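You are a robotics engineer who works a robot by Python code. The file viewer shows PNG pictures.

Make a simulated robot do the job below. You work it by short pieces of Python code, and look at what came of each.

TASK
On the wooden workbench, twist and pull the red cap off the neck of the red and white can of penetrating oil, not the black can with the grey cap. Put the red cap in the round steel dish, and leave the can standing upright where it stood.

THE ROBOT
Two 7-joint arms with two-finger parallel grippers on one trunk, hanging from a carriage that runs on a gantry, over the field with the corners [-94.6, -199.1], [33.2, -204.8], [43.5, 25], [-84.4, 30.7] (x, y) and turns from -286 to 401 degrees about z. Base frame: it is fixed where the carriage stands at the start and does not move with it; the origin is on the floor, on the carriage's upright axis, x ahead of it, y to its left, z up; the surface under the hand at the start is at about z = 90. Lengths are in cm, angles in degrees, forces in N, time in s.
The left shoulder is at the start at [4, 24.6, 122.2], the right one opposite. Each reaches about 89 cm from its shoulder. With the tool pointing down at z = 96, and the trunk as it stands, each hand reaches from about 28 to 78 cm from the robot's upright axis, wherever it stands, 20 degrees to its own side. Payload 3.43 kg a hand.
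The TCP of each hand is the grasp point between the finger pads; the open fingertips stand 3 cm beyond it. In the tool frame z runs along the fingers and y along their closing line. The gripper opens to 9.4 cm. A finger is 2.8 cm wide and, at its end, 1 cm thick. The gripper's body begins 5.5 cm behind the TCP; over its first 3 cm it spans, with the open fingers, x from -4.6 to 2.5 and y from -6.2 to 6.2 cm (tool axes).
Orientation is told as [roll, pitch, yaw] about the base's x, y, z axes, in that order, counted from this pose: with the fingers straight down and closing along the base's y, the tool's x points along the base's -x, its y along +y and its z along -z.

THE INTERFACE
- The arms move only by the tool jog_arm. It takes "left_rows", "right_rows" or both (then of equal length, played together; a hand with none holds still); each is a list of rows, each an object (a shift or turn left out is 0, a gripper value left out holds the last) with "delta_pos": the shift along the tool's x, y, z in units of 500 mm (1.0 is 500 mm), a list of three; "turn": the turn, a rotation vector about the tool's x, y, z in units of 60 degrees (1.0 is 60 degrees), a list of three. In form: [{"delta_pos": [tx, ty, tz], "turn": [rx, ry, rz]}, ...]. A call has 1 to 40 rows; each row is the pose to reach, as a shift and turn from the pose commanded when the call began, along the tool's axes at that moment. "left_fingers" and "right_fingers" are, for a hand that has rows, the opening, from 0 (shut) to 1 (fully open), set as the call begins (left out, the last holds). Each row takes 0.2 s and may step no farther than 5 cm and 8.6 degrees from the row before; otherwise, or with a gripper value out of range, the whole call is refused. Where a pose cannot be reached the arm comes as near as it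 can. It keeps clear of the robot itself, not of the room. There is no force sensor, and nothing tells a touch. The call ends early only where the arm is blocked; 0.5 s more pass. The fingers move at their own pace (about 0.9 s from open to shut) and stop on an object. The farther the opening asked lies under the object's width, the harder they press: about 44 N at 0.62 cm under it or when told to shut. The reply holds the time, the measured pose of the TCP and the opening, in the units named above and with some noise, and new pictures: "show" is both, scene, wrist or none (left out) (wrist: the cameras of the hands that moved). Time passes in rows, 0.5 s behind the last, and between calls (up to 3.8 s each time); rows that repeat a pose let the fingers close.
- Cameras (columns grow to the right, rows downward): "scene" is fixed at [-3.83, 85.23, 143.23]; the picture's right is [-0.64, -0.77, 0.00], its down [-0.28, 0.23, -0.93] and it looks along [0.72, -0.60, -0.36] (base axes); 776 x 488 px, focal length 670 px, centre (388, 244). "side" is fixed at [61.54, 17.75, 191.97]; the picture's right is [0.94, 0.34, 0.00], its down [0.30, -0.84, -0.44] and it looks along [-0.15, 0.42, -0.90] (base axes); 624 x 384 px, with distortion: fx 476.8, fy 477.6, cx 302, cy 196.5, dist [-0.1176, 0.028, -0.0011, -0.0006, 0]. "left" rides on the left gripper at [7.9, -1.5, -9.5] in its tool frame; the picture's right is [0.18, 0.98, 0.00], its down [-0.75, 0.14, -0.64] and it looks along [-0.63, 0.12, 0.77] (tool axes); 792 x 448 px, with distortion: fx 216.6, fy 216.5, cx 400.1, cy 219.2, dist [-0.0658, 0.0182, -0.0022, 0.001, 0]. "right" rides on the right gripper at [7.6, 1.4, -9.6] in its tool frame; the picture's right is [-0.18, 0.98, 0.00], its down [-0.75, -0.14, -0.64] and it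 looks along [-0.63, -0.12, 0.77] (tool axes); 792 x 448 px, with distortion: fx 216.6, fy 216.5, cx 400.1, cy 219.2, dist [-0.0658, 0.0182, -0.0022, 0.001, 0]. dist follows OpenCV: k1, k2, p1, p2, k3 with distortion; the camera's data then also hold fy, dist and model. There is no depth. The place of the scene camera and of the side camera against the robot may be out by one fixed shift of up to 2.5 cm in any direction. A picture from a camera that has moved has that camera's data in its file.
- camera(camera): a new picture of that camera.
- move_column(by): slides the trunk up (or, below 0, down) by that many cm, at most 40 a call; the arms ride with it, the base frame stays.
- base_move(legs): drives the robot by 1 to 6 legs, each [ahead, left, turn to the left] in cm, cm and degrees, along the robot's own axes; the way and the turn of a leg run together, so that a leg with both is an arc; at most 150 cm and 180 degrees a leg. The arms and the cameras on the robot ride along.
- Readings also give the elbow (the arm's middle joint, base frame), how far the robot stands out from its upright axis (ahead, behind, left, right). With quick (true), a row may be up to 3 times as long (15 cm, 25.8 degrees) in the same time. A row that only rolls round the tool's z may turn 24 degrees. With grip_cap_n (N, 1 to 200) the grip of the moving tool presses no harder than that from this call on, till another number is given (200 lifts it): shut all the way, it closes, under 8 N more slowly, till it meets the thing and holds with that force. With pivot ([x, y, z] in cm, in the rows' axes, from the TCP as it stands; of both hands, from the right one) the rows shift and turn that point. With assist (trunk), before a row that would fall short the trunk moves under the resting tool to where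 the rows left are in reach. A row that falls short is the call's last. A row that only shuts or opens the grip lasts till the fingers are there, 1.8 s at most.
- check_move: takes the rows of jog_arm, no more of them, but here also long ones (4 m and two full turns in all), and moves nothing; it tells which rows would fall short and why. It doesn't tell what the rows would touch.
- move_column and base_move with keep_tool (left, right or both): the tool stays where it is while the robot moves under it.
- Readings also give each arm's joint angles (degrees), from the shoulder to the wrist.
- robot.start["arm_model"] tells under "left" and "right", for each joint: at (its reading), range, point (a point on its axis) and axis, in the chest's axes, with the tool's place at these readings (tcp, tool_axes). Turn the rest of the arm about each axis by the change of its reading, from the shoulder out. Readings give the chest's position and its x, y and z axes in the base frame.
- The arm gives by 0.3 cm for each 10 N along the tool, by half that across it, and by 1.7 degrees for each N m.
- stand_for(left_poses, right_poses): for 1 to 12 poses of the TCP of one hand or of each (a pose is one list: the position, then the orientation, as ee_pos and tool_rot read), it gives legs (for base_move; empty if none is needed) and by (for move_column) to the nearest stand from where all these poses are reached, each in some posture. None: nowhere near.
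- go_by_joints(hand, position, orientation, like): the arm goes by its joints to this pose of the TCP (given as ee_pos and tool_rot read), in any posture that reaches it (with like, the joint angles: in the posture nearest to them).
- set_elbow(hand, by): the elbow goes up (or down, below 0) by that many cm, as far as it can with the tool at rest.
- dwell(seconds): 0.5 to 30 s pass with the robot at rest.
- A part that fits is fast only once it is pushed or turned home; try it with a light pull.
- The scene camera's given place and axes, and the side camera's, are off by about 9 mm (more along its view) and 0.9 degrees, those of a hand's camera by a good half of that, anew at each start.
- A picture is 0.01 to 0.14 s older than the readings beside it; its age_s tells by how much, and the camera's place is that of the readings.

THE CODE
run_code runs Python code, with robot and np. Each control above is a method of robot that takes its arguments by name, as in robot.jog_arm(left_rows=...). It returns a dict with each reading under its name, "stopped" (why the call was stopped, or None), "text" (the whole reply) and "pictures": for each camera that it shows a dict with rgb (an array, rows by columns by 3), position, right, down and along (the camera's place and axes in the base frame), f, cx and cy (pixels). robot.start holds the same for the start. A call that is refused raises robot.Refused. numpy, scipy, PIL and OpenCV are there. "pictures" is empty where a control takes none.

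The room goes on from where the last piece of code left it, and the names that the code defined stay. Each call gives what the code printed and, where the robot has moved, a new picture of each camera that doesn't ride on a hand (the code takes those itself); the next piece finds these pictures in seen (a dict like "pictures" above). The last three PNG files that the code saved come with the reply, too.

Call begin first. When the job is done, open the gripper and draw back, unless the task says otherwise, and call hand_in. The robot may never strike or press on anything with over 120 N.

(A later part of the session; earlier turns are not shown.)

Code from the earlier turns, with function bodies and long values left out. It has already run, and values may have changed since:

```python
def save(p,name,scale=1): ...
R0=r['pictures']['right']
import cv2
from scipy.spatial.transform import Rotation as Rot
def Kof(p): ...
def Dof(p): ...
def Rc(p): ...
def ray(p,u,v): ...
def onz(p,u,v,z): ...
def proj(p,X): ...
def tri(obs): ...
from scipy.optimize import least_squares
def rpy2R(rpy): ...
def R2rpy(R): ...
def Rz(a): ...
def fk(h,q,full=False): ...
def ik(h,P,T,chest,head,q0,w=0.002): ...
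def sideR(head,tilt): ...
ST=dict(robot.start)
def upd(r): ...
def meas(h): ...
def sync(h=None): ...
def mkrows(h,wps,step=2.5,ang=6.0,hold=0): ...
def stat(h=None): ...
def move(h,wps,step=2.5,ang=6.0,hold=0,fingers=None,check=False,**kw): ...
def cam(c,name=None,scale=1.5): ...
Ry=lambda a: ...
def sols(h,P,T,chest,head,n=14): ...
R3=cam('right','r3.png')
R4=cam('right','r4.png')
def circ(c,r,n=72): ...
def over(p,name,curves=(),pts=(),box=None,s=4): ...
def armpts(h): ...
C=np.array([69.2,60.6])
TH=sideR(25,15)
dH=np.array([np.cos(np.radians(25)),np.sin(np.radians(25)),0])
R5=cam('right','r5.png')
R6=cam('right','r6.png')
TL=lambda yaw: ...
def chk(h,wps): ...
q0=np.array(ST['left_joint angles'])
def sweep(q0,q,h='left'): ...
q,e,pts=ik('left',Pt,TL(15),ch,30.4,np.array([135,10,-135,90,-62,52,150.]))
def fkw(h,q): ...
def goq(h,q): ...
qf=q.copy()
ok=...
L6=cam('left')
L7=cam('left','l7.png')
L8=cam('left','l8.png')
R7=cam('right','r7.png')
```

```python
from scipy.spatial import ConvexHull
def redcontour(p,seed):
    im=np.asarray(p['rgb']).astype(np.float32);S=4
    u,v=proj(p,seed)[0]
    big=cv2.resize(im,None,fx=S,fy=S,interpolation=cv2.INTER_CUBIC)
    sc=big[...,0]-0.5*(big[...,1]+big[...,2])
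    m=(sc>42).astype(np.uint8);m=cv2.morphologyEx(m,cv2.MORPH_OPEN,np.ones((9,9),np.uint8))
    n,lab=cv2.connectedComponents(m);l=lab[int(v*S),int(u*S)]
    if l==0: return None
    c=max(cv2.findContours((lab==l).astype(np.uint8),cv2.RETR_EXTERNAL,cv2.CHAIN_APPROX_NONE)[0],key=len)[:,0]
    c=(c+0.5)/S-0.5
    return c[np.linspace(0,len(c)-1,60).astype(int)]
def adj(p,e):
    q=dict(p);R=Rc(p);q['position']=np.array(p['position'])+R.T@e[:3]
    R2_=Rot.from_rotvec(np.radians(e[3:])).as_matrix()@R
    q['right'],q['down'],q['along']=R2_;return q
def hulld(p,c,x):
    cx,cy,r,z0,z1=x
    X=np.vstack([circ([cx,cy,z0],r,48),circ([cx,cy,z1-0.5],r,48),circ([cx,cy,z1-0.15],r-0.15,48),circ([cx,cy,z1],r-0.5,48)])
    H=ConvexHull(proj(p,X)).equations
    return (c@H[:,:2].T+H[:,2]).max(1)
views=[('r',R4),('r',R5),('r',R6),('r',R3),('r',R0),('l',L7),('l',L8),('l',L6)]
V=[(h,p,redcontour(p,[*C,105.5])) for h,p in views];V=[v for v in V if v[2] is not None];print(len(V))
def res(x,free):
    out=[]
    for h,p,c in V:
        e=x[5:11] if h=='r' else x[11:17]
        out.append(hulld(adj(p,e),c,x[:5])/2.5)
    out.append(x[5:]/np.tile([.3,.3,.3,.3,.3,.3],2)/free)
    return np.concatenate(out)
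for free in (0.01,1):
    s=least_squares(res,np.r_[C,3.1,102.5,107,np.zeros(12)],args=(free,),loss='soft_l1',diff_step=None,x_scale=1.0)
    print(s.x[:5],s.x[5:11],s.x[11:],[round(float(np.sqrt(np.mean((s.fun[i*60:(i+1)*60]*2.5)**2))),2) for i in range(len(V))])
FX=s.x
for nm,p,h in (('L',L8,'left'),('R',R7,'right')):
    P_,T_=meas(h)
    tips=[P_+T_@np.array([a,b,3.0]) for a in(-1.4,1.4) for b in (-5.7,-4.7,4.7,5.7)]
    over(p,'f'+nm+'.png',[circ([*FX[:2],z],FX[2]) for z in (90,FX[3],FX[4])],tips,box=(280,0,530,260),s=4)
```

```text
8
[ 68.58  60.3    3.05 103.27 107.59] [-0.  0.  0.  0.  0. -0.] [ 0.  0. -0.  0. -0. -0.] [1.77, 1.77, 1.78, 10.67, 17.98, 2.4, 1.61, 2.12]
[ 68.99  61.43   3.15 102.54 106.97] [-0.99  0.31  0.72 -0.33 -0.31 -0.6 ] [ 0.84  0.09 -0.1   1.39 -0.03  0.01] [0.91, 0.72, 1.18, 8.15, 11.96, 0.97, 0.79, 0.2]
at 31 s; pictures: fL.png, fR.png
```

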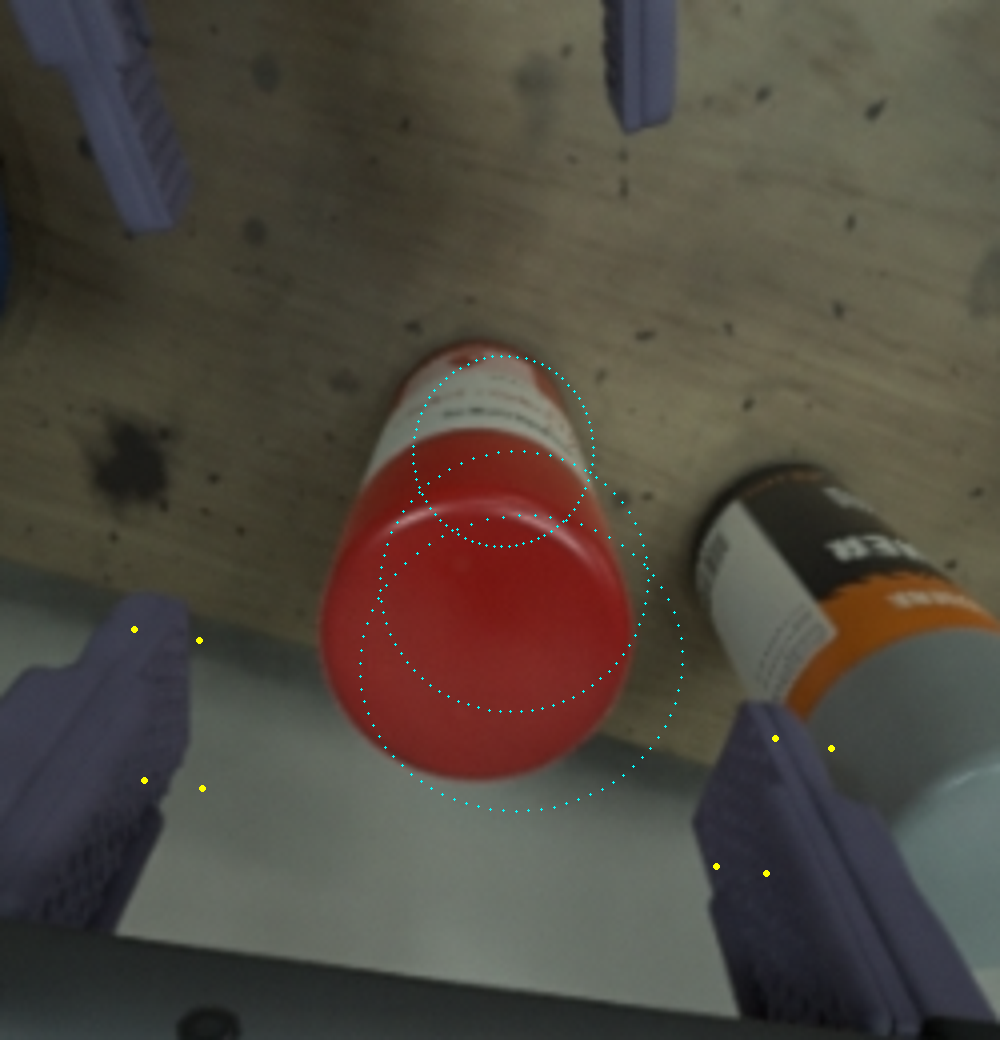

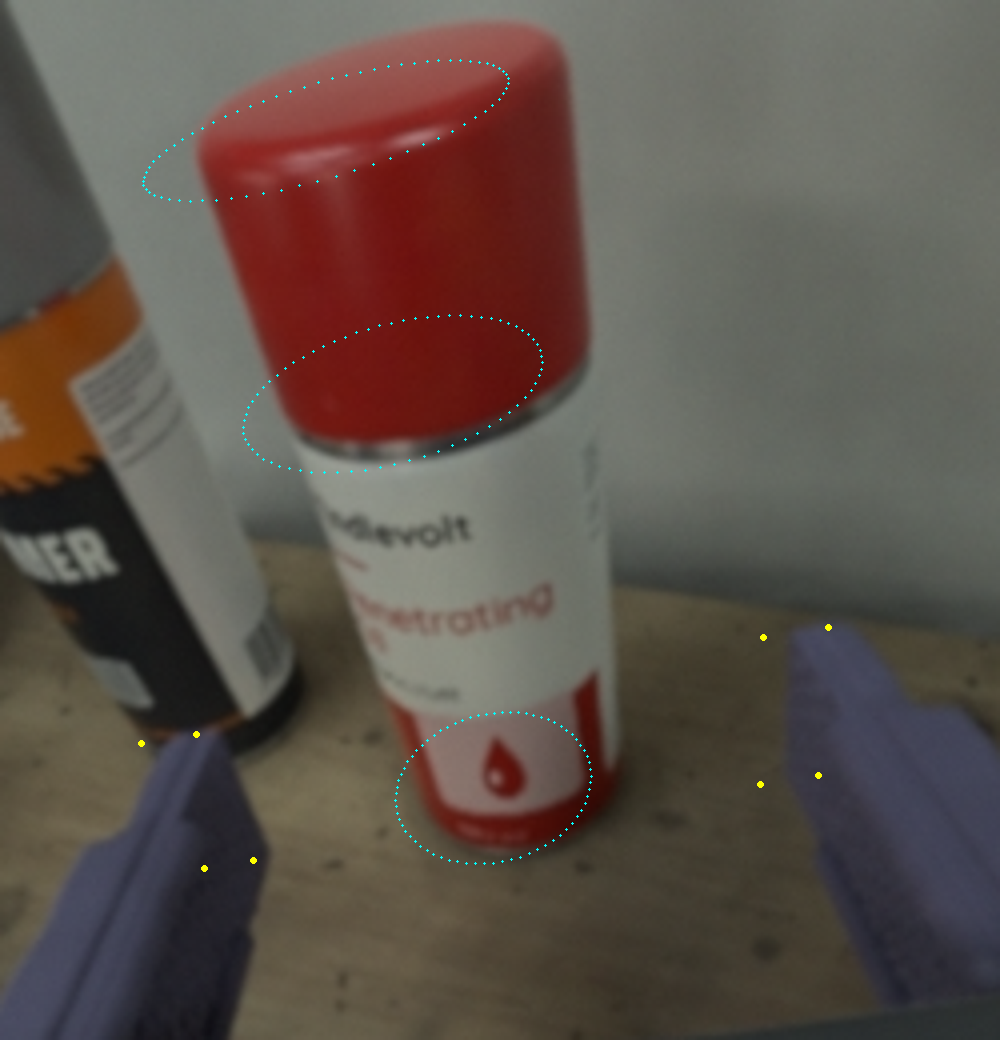

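```python
V=[V[i] for i in (0,1,2,5,6,7)]
c4=lambda u,v:[280+u/4-0.5,v/4-0.5]
PL,TLm=meas('left');PR,TRm=meas('right')
tipsL=np.array([PL+TLm@np.array([a,b,3.0]) for a,b in [(1.4,-4.7),(-1.4,-4.7),(1.4,4.7),(-1.4,4.7)]])
tipsR=np.array([PR+TRm@np.array([a,b,3.0]) for a,b in [(1.4,-4.7),(-1.4,-4.7),(1.4,4.7),(-1.4,4.7)]])
oL=np.array([c4(188,598),c4(190,748),c4(748,700),c4(693,822)]);oR=np.array([c4(218,730),c4(268,858),c4(792,630),c4(788,775)])
print(proj(L8,tipsL)-oL,proj(R7,tipsR)-oR)
def res2(x):
    return np.r_[res(x,1),(proj(adj(L8,x[11:17]),tipsL)-oL).ravel()/1.0,(proj(adj(R7,x[5:11]),tipsR)-oR).ravel()/1.0]
s=least_squares(res2,np.r_[C,3.1,102.5,107,np.zeros(12)],loss='soft_l1');FX=s.x
print(s.x[:5],s.x[5:11],s.x[11:],[round(float(np.sqrt(np.mean((s.fun[i*60:(i+1)*60]*2.5)**2))),2) for i in range(len(V))],s.fun[-16:])
EL=FX[11:17];ER=FX[5:11]
for nm,p,e,tips in (('L',L8,EL,tipsL),('R',R7,ER,tipsR)):
    over(adj(p,e),'f'+nm+'.png',[circ([*FX[:2],z],FX[2]) for z in (90,FX[3],FX[4]-.3)],tips,box=(280,0,530,260),s=4)
```

```text
[[ 2.94 10.54]
 [ 3.09 10.2 ]
 [ 6.97  9.56]
 [ 5.88 11.07]] [[-5.49  1.  ]
 [-3.67  0.72]
 [-7.14  1.87]
 [-6.81  2.37]]
[ 69.18  60.95   3.13 102.82 107.36] [-0.55  0.13  0.12 -0.2  -0.58 -0.09] [ 0.32  0.56 -0.38  0.75 -0.09  0.11] [0.48, 0.41, 0.49, 0.28, 0.38, 0.32] [-0.57  0.26 -0.07 -0.07  0.27 -0.5   0.04  1.09 -0.36 -0.56  0.87 -0.27
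 -0.38  0.16 -1.    1.02]
at 31 s; pictures: fL.png, fR.png
```

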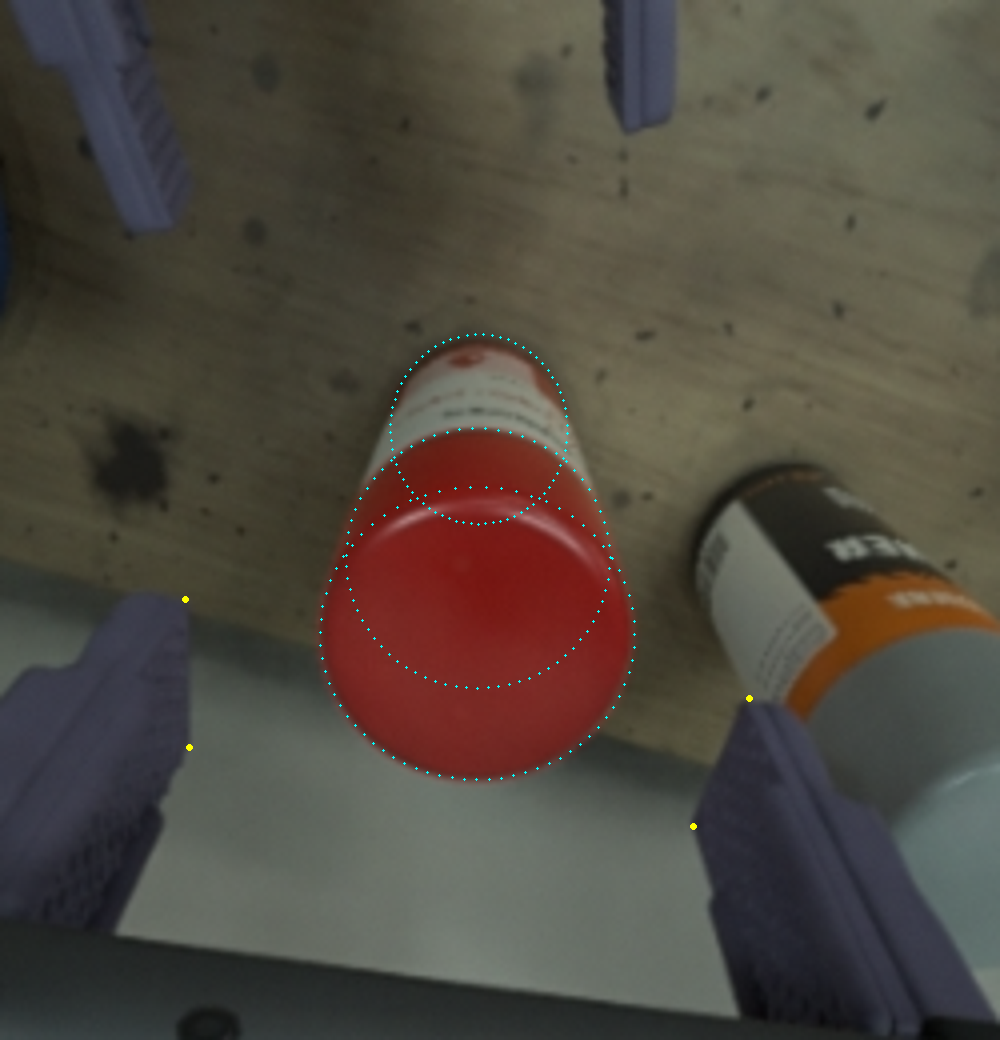

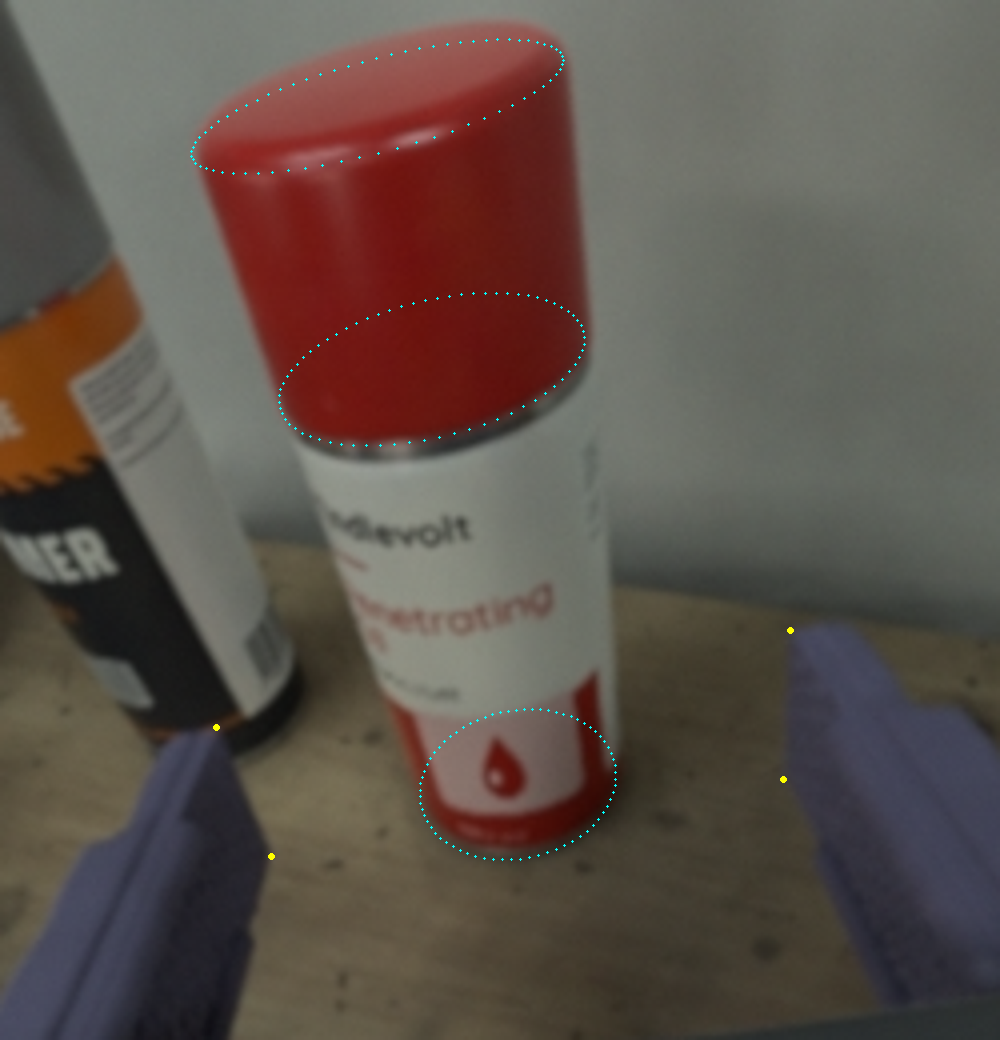

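```python
C=FX[:2].copy()
r=move('left',[([*C,115],TL(10))],step=2)
Pa=np.array([*C,97.3])-10*dH;Pg=np.array([*C,96.8])-0.5*dH
chk('right',[(Pa,TH),(Pg,TH)])
r=move('right',[(Pa,TH),(np.array([*C,96.9])-5*dH,TH)],step=1.2)
R8=cam('right','r8.png');print(armpts('right')[3:])
r=move('right',[(Pg,TH)],step=0.8)
R9=cam('right','r9.png');L9=cam('left','l9.png');print(armpts('right')[3:])
```

```text
left [69.25, 60.97, 115.03] [0.0, 0.0, 10.1] w 9.42 q [117.5, -6.3, -135.0, 52.5, -67.5, 50.2, 127.3] elb [38.63, 58.62, 143.34]
every row is in reach
right [64.77, 58.63, 96.81] [0.4, 75.2, -154.7] w 9.38 q [74.7, 3.6, -115.5, 86.4, -10.7, -88.1, -52.5] elb [61.62, 22.46, 119.7]
[[ 61.54  22.74 119.78]
 [ 51.51  45.81 106.42]
 [ 48.02  51.01 101.75]
 [ 52.84  53.25 100.34]
 [ 64.67  58.76  96.89]]
right [68.85, 60.55, 96.73] [0.3, 75.1, -154.7] w 9.38 q [75.7, 2.6, -115.7, 79.0, -10.7, -81.0, -52.5] elb [61.61, 23.37, 120.22]
[[ 61.36  23.33 120.34]
 [ 54.62  47.32 106.55]
 [ 52.01  52.85 101.69]
 [ 56.83  55.1  100.28]
 [ 68.66  60.62  96.83]]
at 36 s; pictures: scene, side, r8.png, r9.png, l9.png
```

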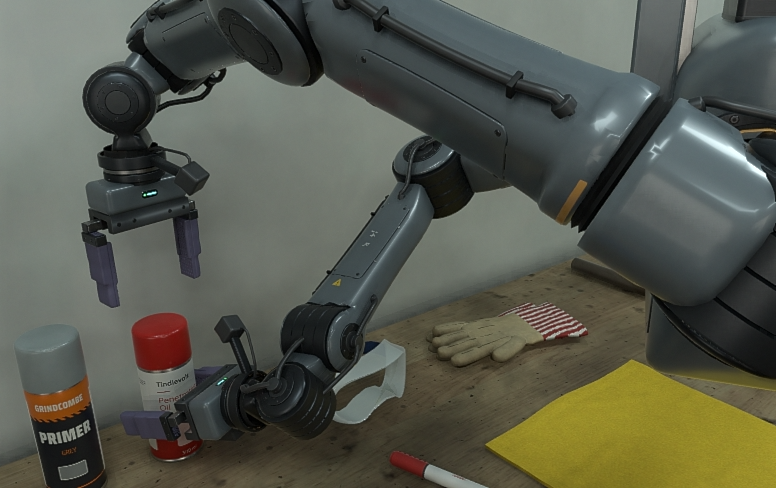

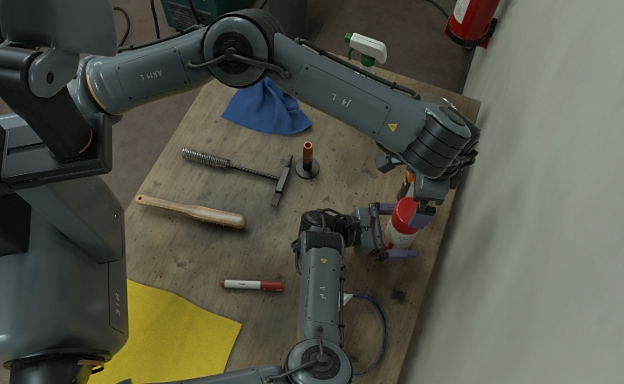

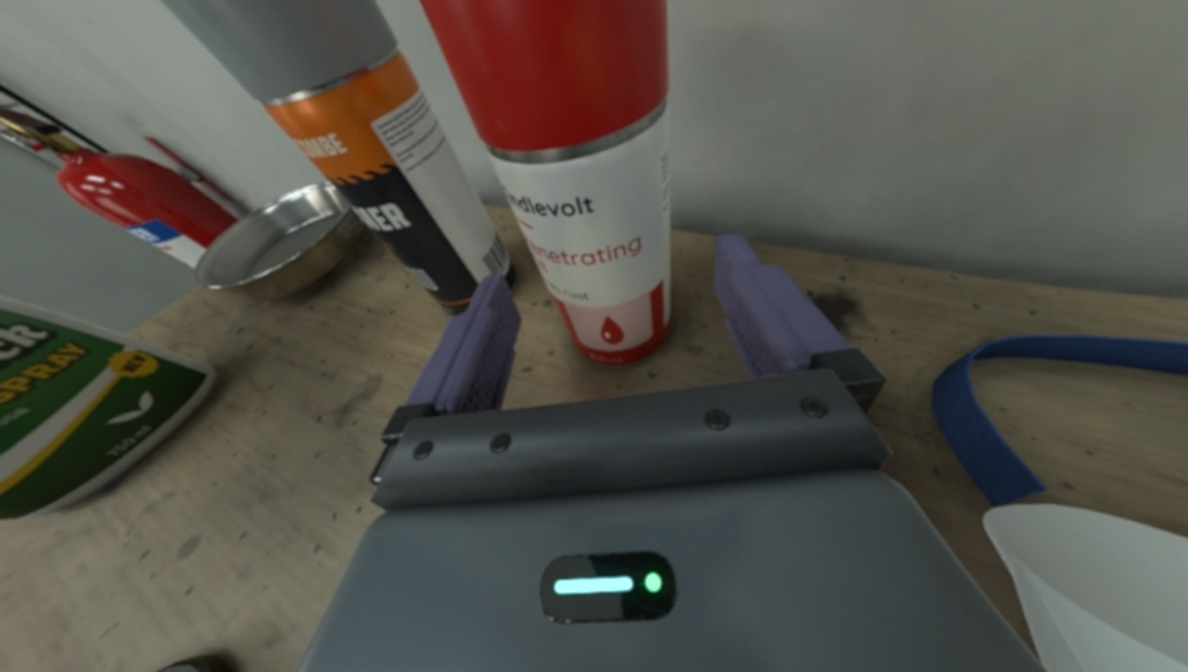

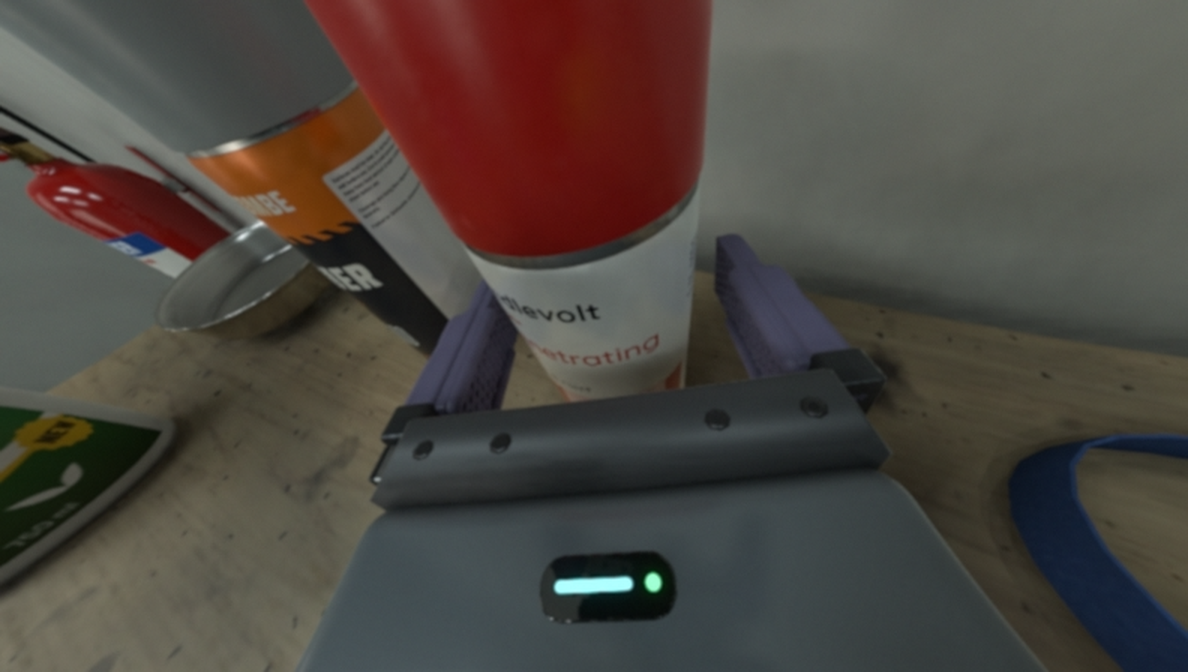

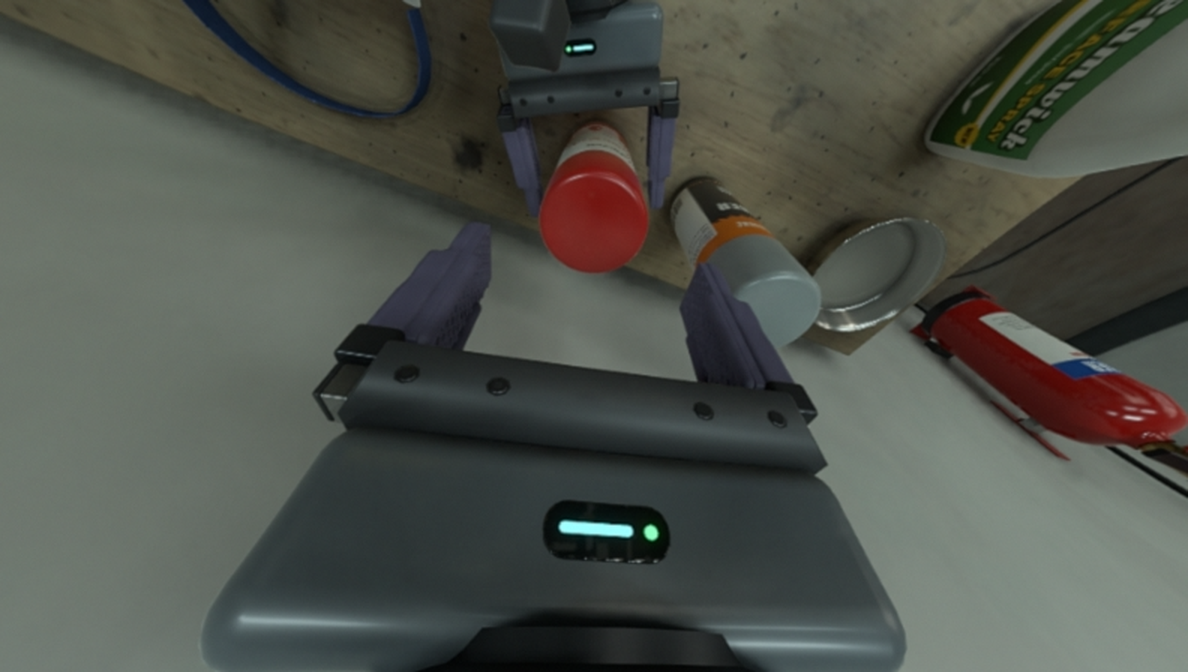

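```python
lat=np.array([-dH[1],dH[0],0])
Pg=Pg+0.2*lat
r=move('right',[(Pg,TH)],fingers=0.78,hold=3)
r=move('right',[(Pg,TH)],fingers=0,hold=6,grip_cap_n=10)
r=move('right',[(Pg,TH)],fingers=0,hold=3,grip_cap_n=45)
R10=cam('right','r10.png');L10=cam('left')
over(adj(L10,EL),'fL.png',[circ([*C,z],FX[2]) for z in (90,FX[3],FX[4]-.3)],box=(280,0,530,260),s=4)
```

```text
right [68.72, 60.61, 96.77] [0.3, 75.2, -154.7] w 7.28 q [75.5, 2.3, -115.6, 78.7, -10.7, -81.1, -52.5] elb [61.61, 23.39, 120.11]
right [68.76, 60.64, 96.78] [0.3, 75.2, -154.7] w 7.02 q [75.5, 2.3, -115.6, 78.6, -10.7, -81.0, -52.5] elb [61.61, 23.39, 120.11]
right [68.76, 60.64, 96.78] [0.3, 75.2, -154.7] w 6.95 q [75.5, 2.3, -115.6, 78.6, -10.7, -81.0, -52.5] elb [61.61, 23.39, 120.11]
at 40 s; pictures: scene, side, r10.png, fL.png
```

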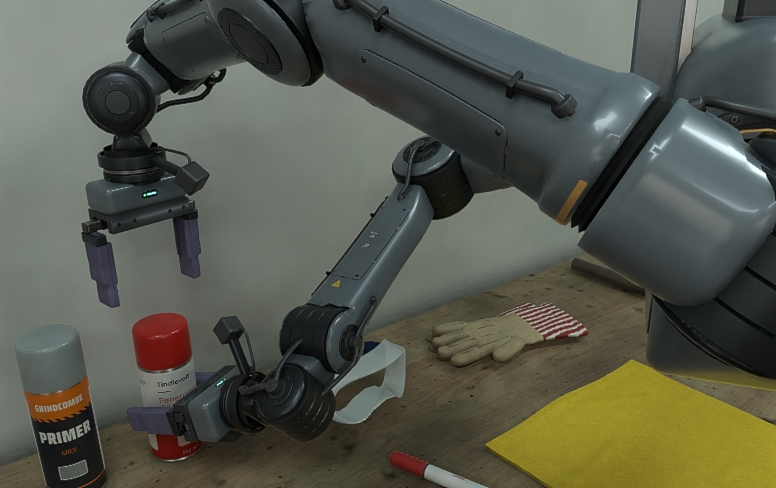

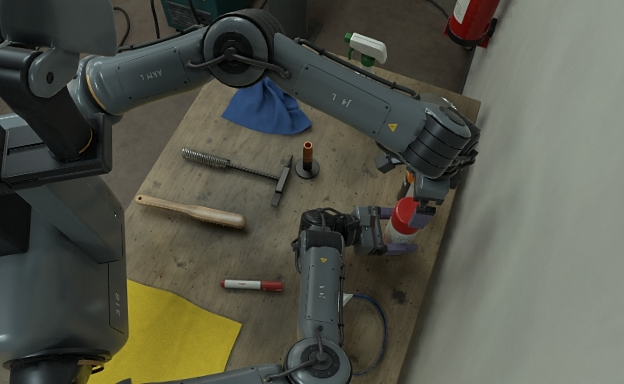

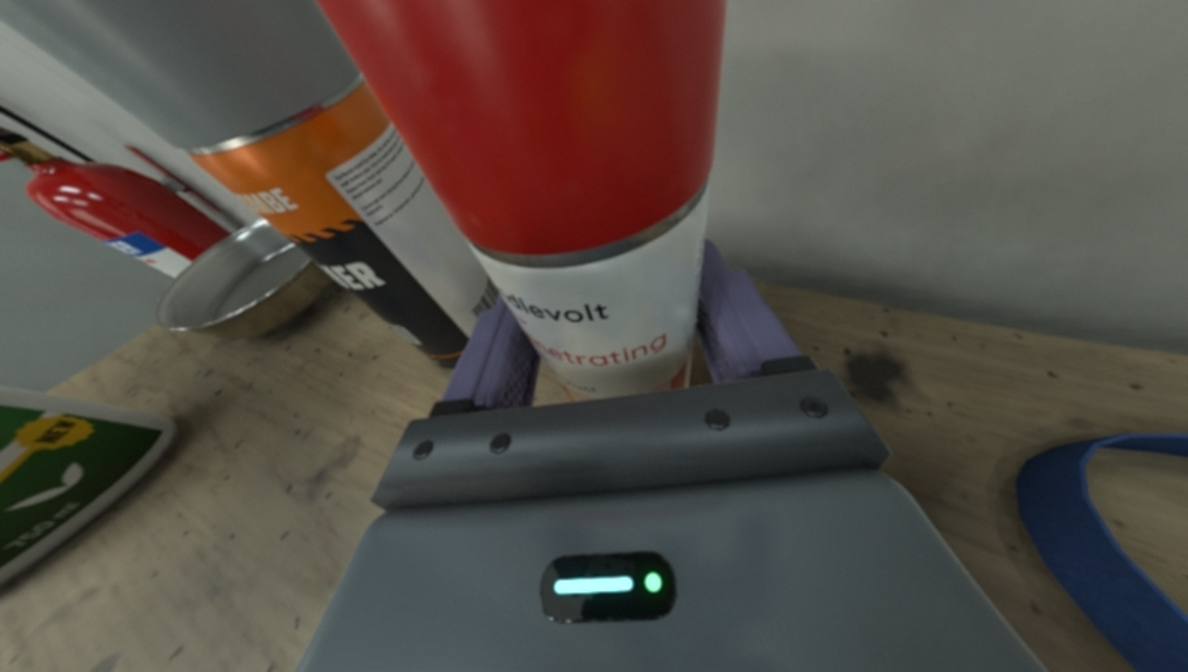

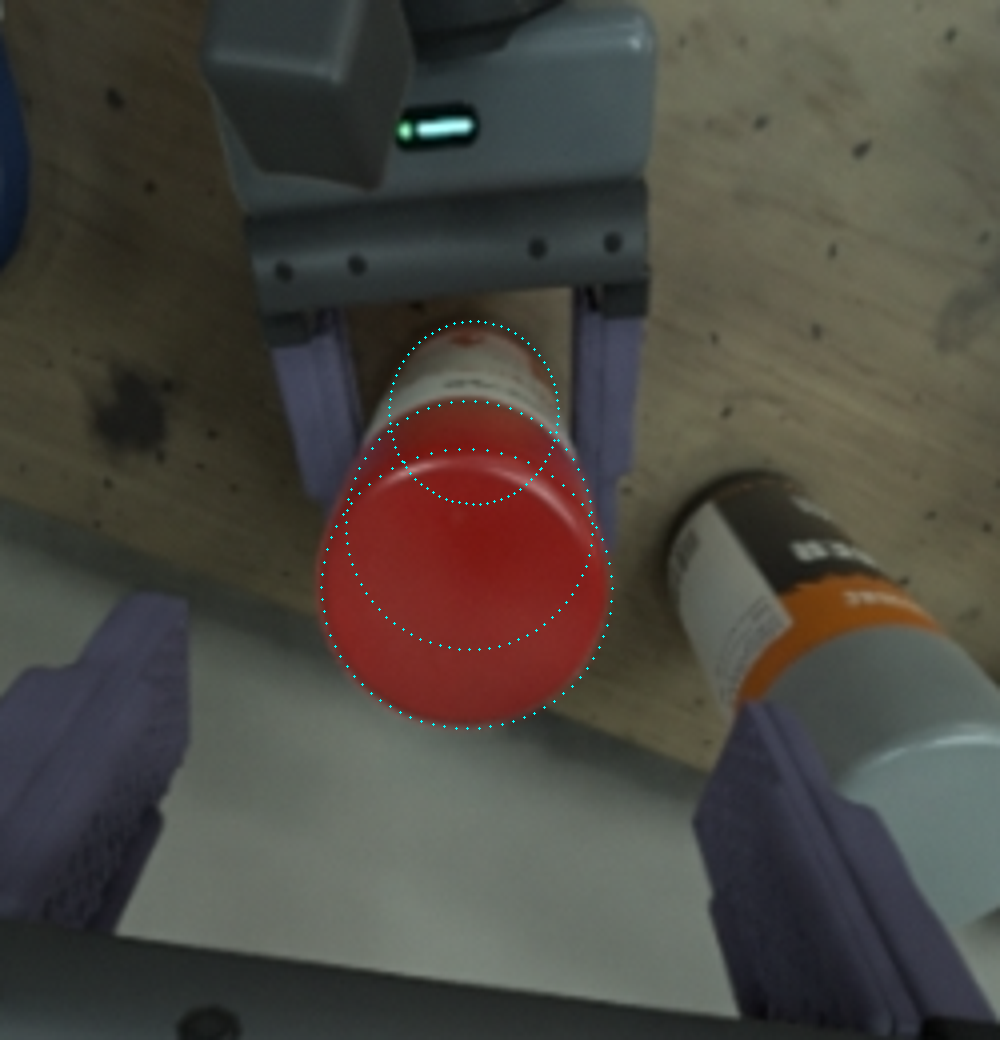

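```python
r=move('right',[(Pg,TH)],fingers=0.86,hold=2)
Pg=Pg+0.8*dH
r=move('right',[(Pg,TH)],step=0.4,hold=1)
r=move('right',[(Pg,TH)],fingers=0,hold=5,grip_cap_n=10)
r=move('right',[(Pg,TH)],fingers=0,hold=3,grip_cap_n=45)
R10=cam('right','r10.png');L10=cam('left')
c=redcontour(L10,[*C,106]);pa=adj(L10,EL)
s=least_squares(lambda x:hulld(pa,c,[x[0],x[1],*FX[2:5]]),C,loss='soft_l1');print(s.x,np.std(s.fun))
over(pa,'fL.png',[circ([*C,z],FX[2]) for z in (90,FX[3],FX[4]-.3)],box=(280,0,530,260),s=4)
```

```text
right [68.76, 60.64, 96.77] [0.3, 75.2, -154.7] w 8.04 q [75.5, 2.3, -115.6, 78.6, -10.7, -81.0, -52.5] elb [61.61, 23.39, 120.11]
right [69.42, 61.1, 96.85] [0.4, 75.2, -154.6] w 8.04 q [75.6, 1.9, -115.5, 77.0, -10.8, -79.7, -52.7] elb [61.25, 23.49, 120.22]
right [69.43, 61.07, 96.85] [0.3, 75.2, -154.8] w 7.05 q [75.6, 2.0, -115.5, 77.1, -10.8, -79.7, -52.6] elb [61.25, 23.49, 120.22]
right [69.43, 61.07, 96.85] [0.2, 75.2, -154.9] w 7.0 q [75.6, 2.0, -115.5, 77.1, -10.8, -79.7, -52.6] elb [61.25, 23.49, 120.22]
[69.2  60.94] 0.44911913958772975
at 45 s; pictures: scene, side, r10.png, fL.png
```

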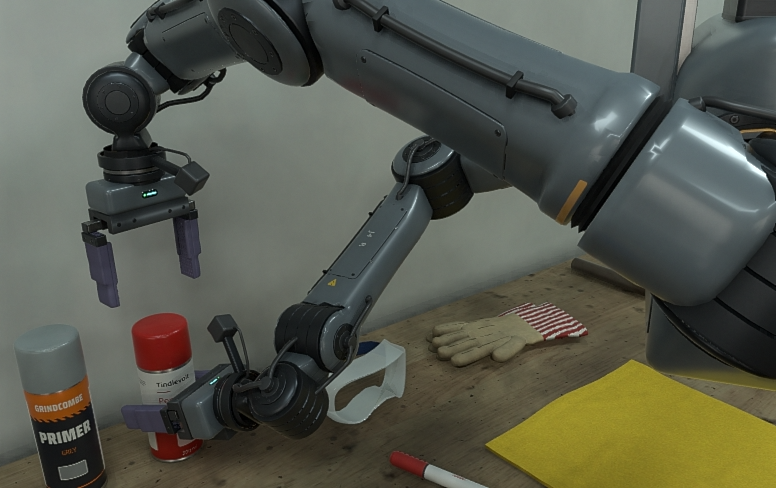

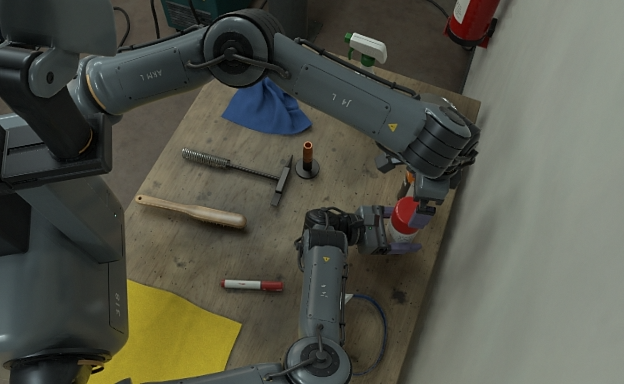

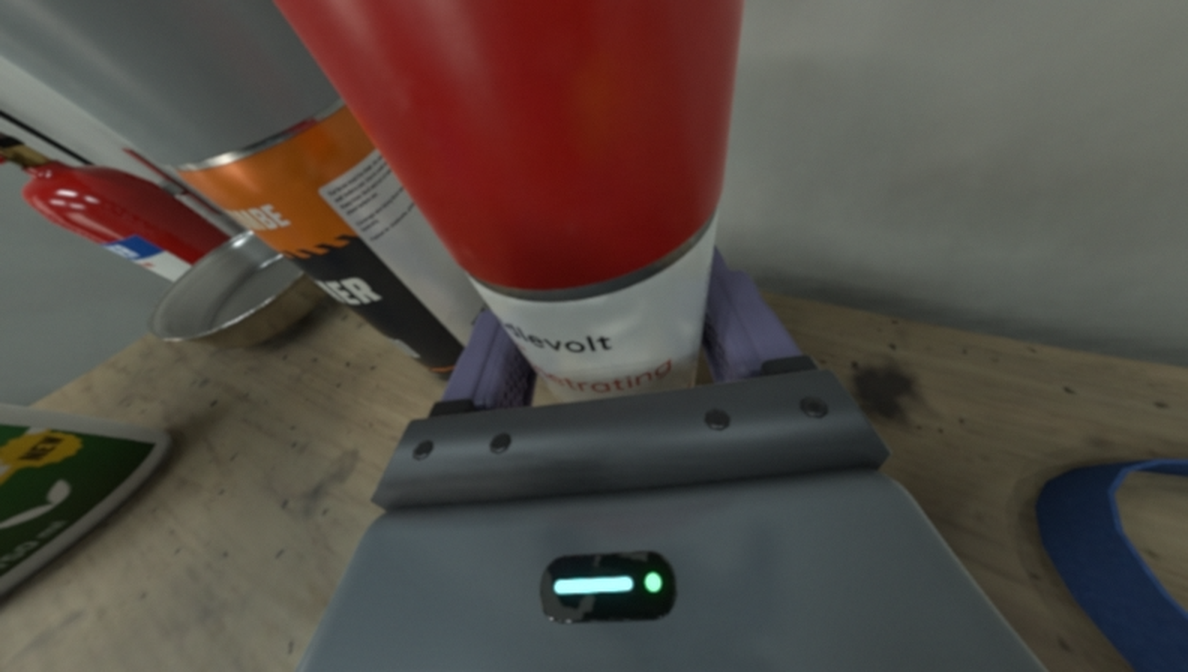

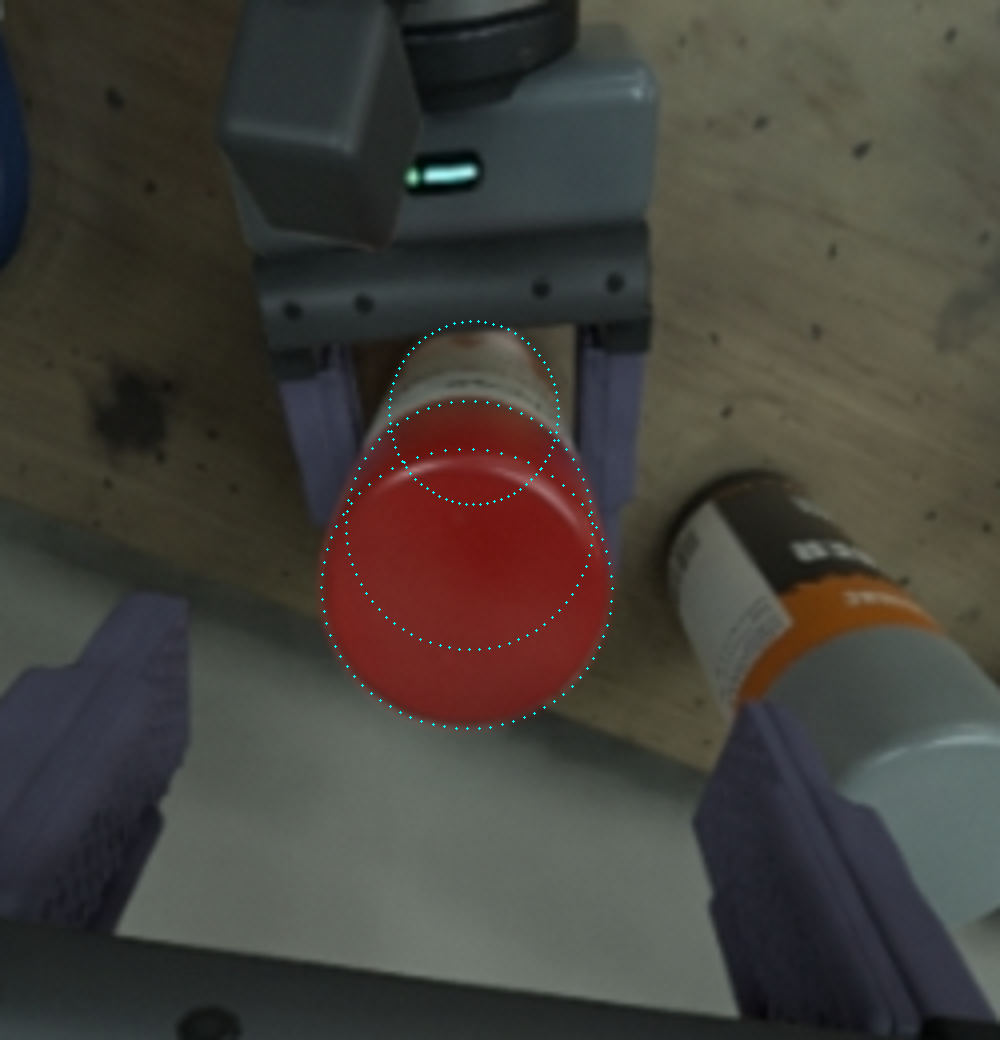

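```python
ZC=106.2
chk('left',[([*C,112],TL(2)),([*C,ZC],TL(2)),([*C,ZC],TL(45)),([*C,ZC+1],TL(5)),([*C,ZC+8],TL(25))])
r=move('left',[([*C,112],TL(2))],step=1.5,fingers=0.92)
r=move('left',[([*C,ZC],TL(2))],step=0.8,hold=1)
stat('right');print(ST['chest position'])
L11=cam('left','l11.png');R11=cam('right','r11.png')
over(seen['scene'] if False else cam('scene'),'sc.png',box=(0,200,330,488),s=3.5)
```

```text
every row is in reach
left [69.27, 60.89, 111.96] [-0.2, 0.2, 2.0] w 8.62 q [115.3, -5.6, -135.2, 54.5, -64.0, 47.5, 122.5] elb [38.37, 59.22, 142.23]
left [69.22, 61.09, 105.99] [0.1, 0.2, 2.1] w 8.62 q [108.1, -4.1, -131.6, 54.0, -64.0, 39.3, 122.1] elb [39.78, 60.67, 138.72]
right [69.43, 61.07, 96.85] [0.2, 75.2, -154.9] w 7.0 q [75.5, 1.8, -115.9, 76.7, -10.6, -79.6, -52.5] elb [61.27, 23.69, 120.48]
[18.16, 24.76, 130.19]
at 48 s; pictures: scene, side, l11.png, r11.png, sc.png
```

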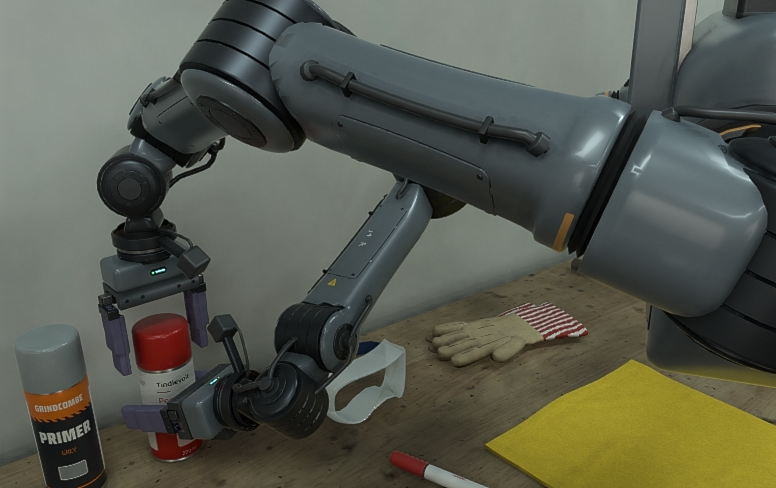

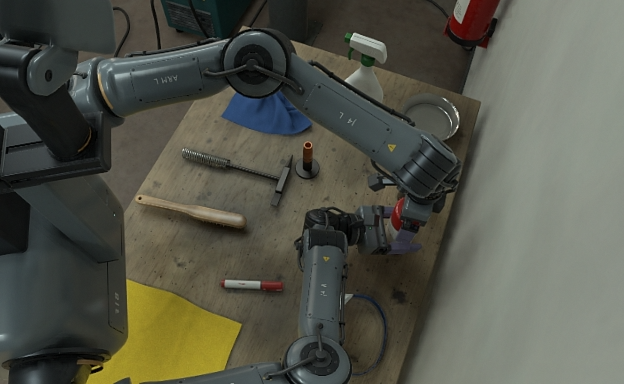

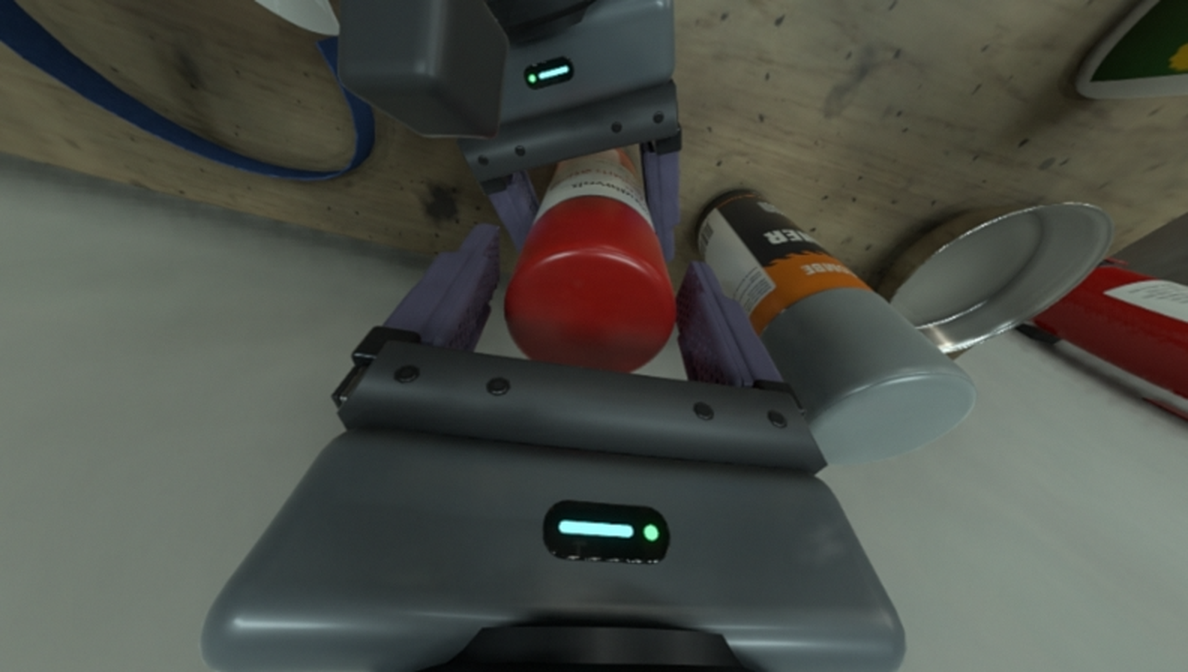

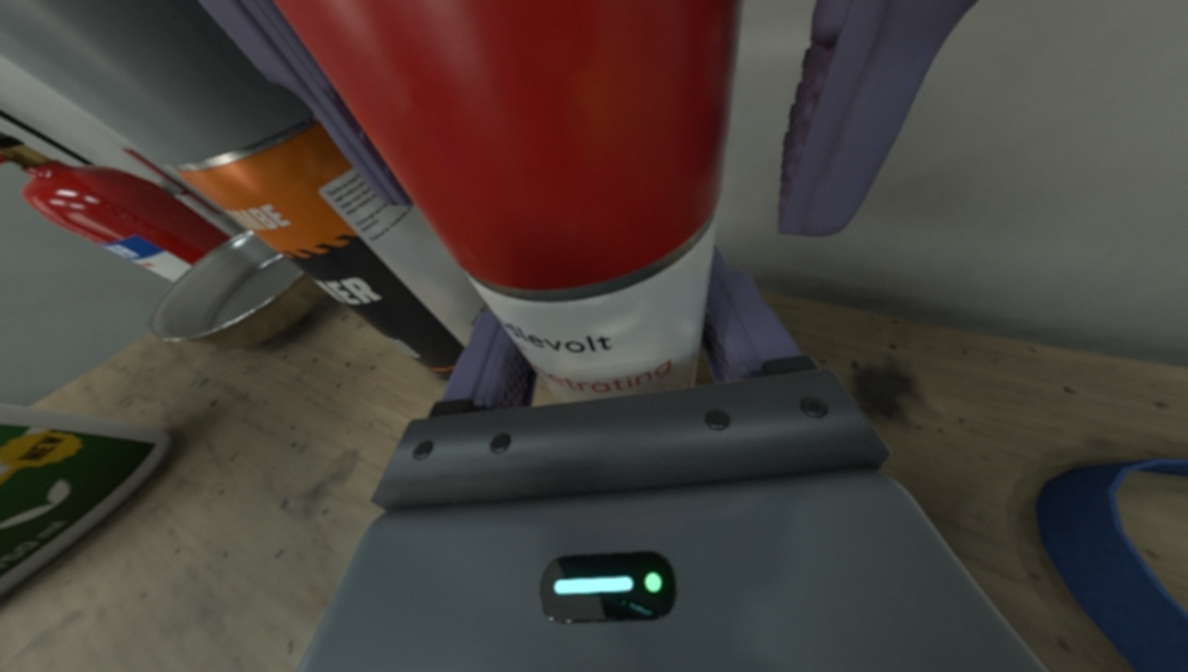

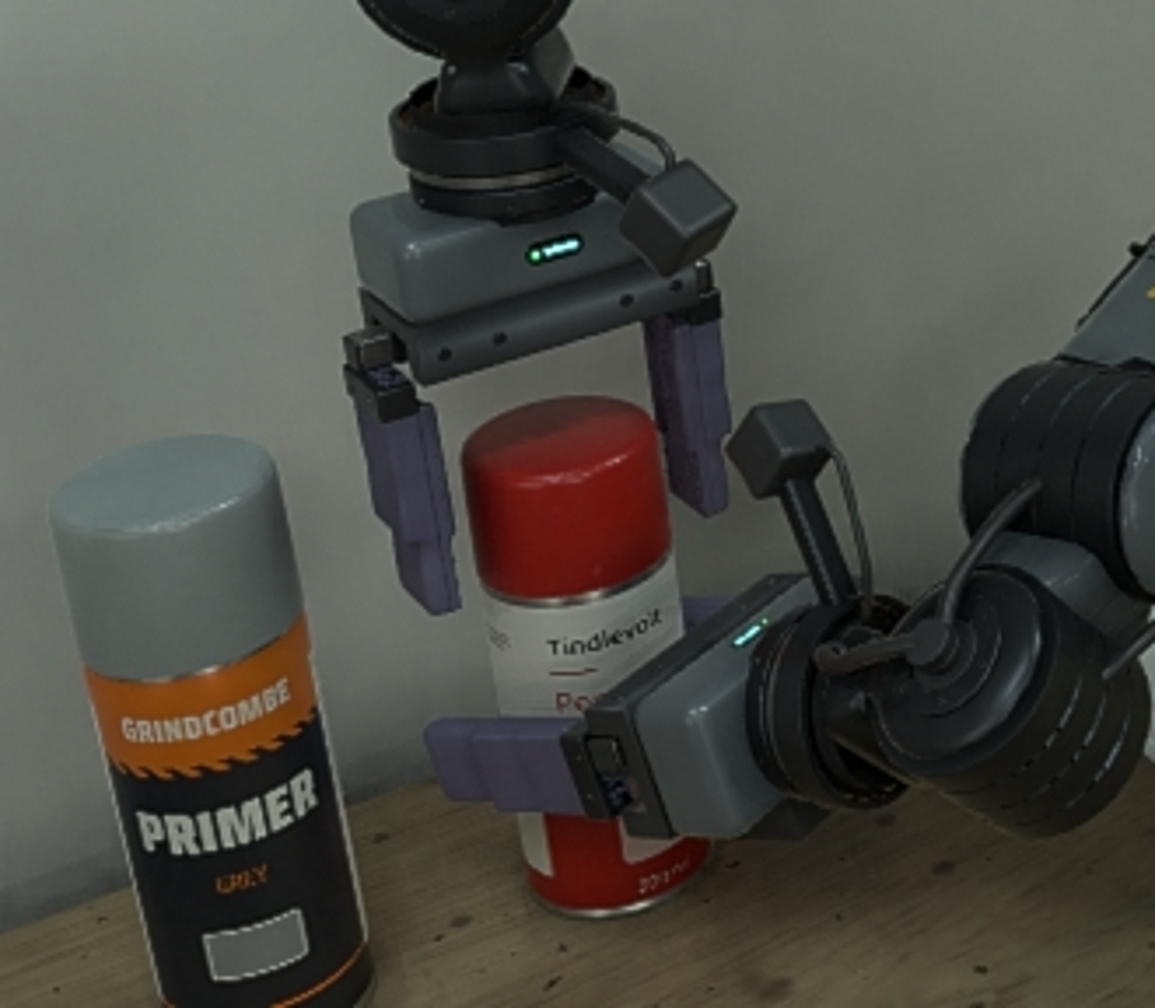

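```python
ZC=106.5;CL=C+np.array([0,-0.1])
r=move('left',[([*CL,ZC],TL(2))],fingers=0.8,hold=2)
r=move('left',[([*CL,ZC],TL(2))],fingers=0,hold=5,grip_cap_n=10)
r=move('left',[([*CL,ZC],TL(2))],fingers=0,hold=3,grip_cap_n=35);stat('right')
L12=cam('left')
r=move('left',[([*CL,ZC],TL(22))],ang=2.5);stat('right')
L13=cam('left','l13.png');R13=cam('right','r13.png')
over(cam('scene'),'sc.png',box=(0,200,330,488),s=3.5)
```

```text
left [69.13, 60.83, 106.38] [0.1, 0.2, 2.1] w 7.49 q [108.4, -4.3, -131.5, 53.9, -64.3, 39.6, 122.0] elb [39.76, 60.39, 138.93]
left [69.14, 60.87, 106.38] [-0.1, 0.1, 1.9] w 6.66 q [108.4, -4.2, -131.6, 53.8, -64.3, 39.7, 121.9] elb [39.76, 60.39, 138.93]
left [69.14, 60.87, 106.38] [-0.1, 0.1, 1.9] w 6.59 q [108.4, -4.2, -131.6, 53.8, -64.3, 39.7, 121.9] elb [39.76, 60.39, 138.93]
right [69.42, 61.07, 96.85] [0.2, 75.2, -154.8] w 7.0 q [75.5, 1.8, -115.9, 76.7, -10.5, -79.6, -52.4] elb [61.27, 23.69, 120.48]
left [69.19, 60.94, 106.46] [0.2, -0.1, 21.1] w 6.58 q [106.3, -3.3, -126.3, 51.7, -69.6, 35.2, 136.9] elb [39.48, 60.86, 137.93]
right [69.48, 61.15, 96.75] [-0.2, 75.0, -154.0] w 7.0 q [76.1, 2.2, -116.5, 77.4, -10.3, -78.6, -52.3] elb [61.55, 23.22, 120.81]
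at 54 s; pictures: scene, side, l13.png, r13.png, sc.png
```

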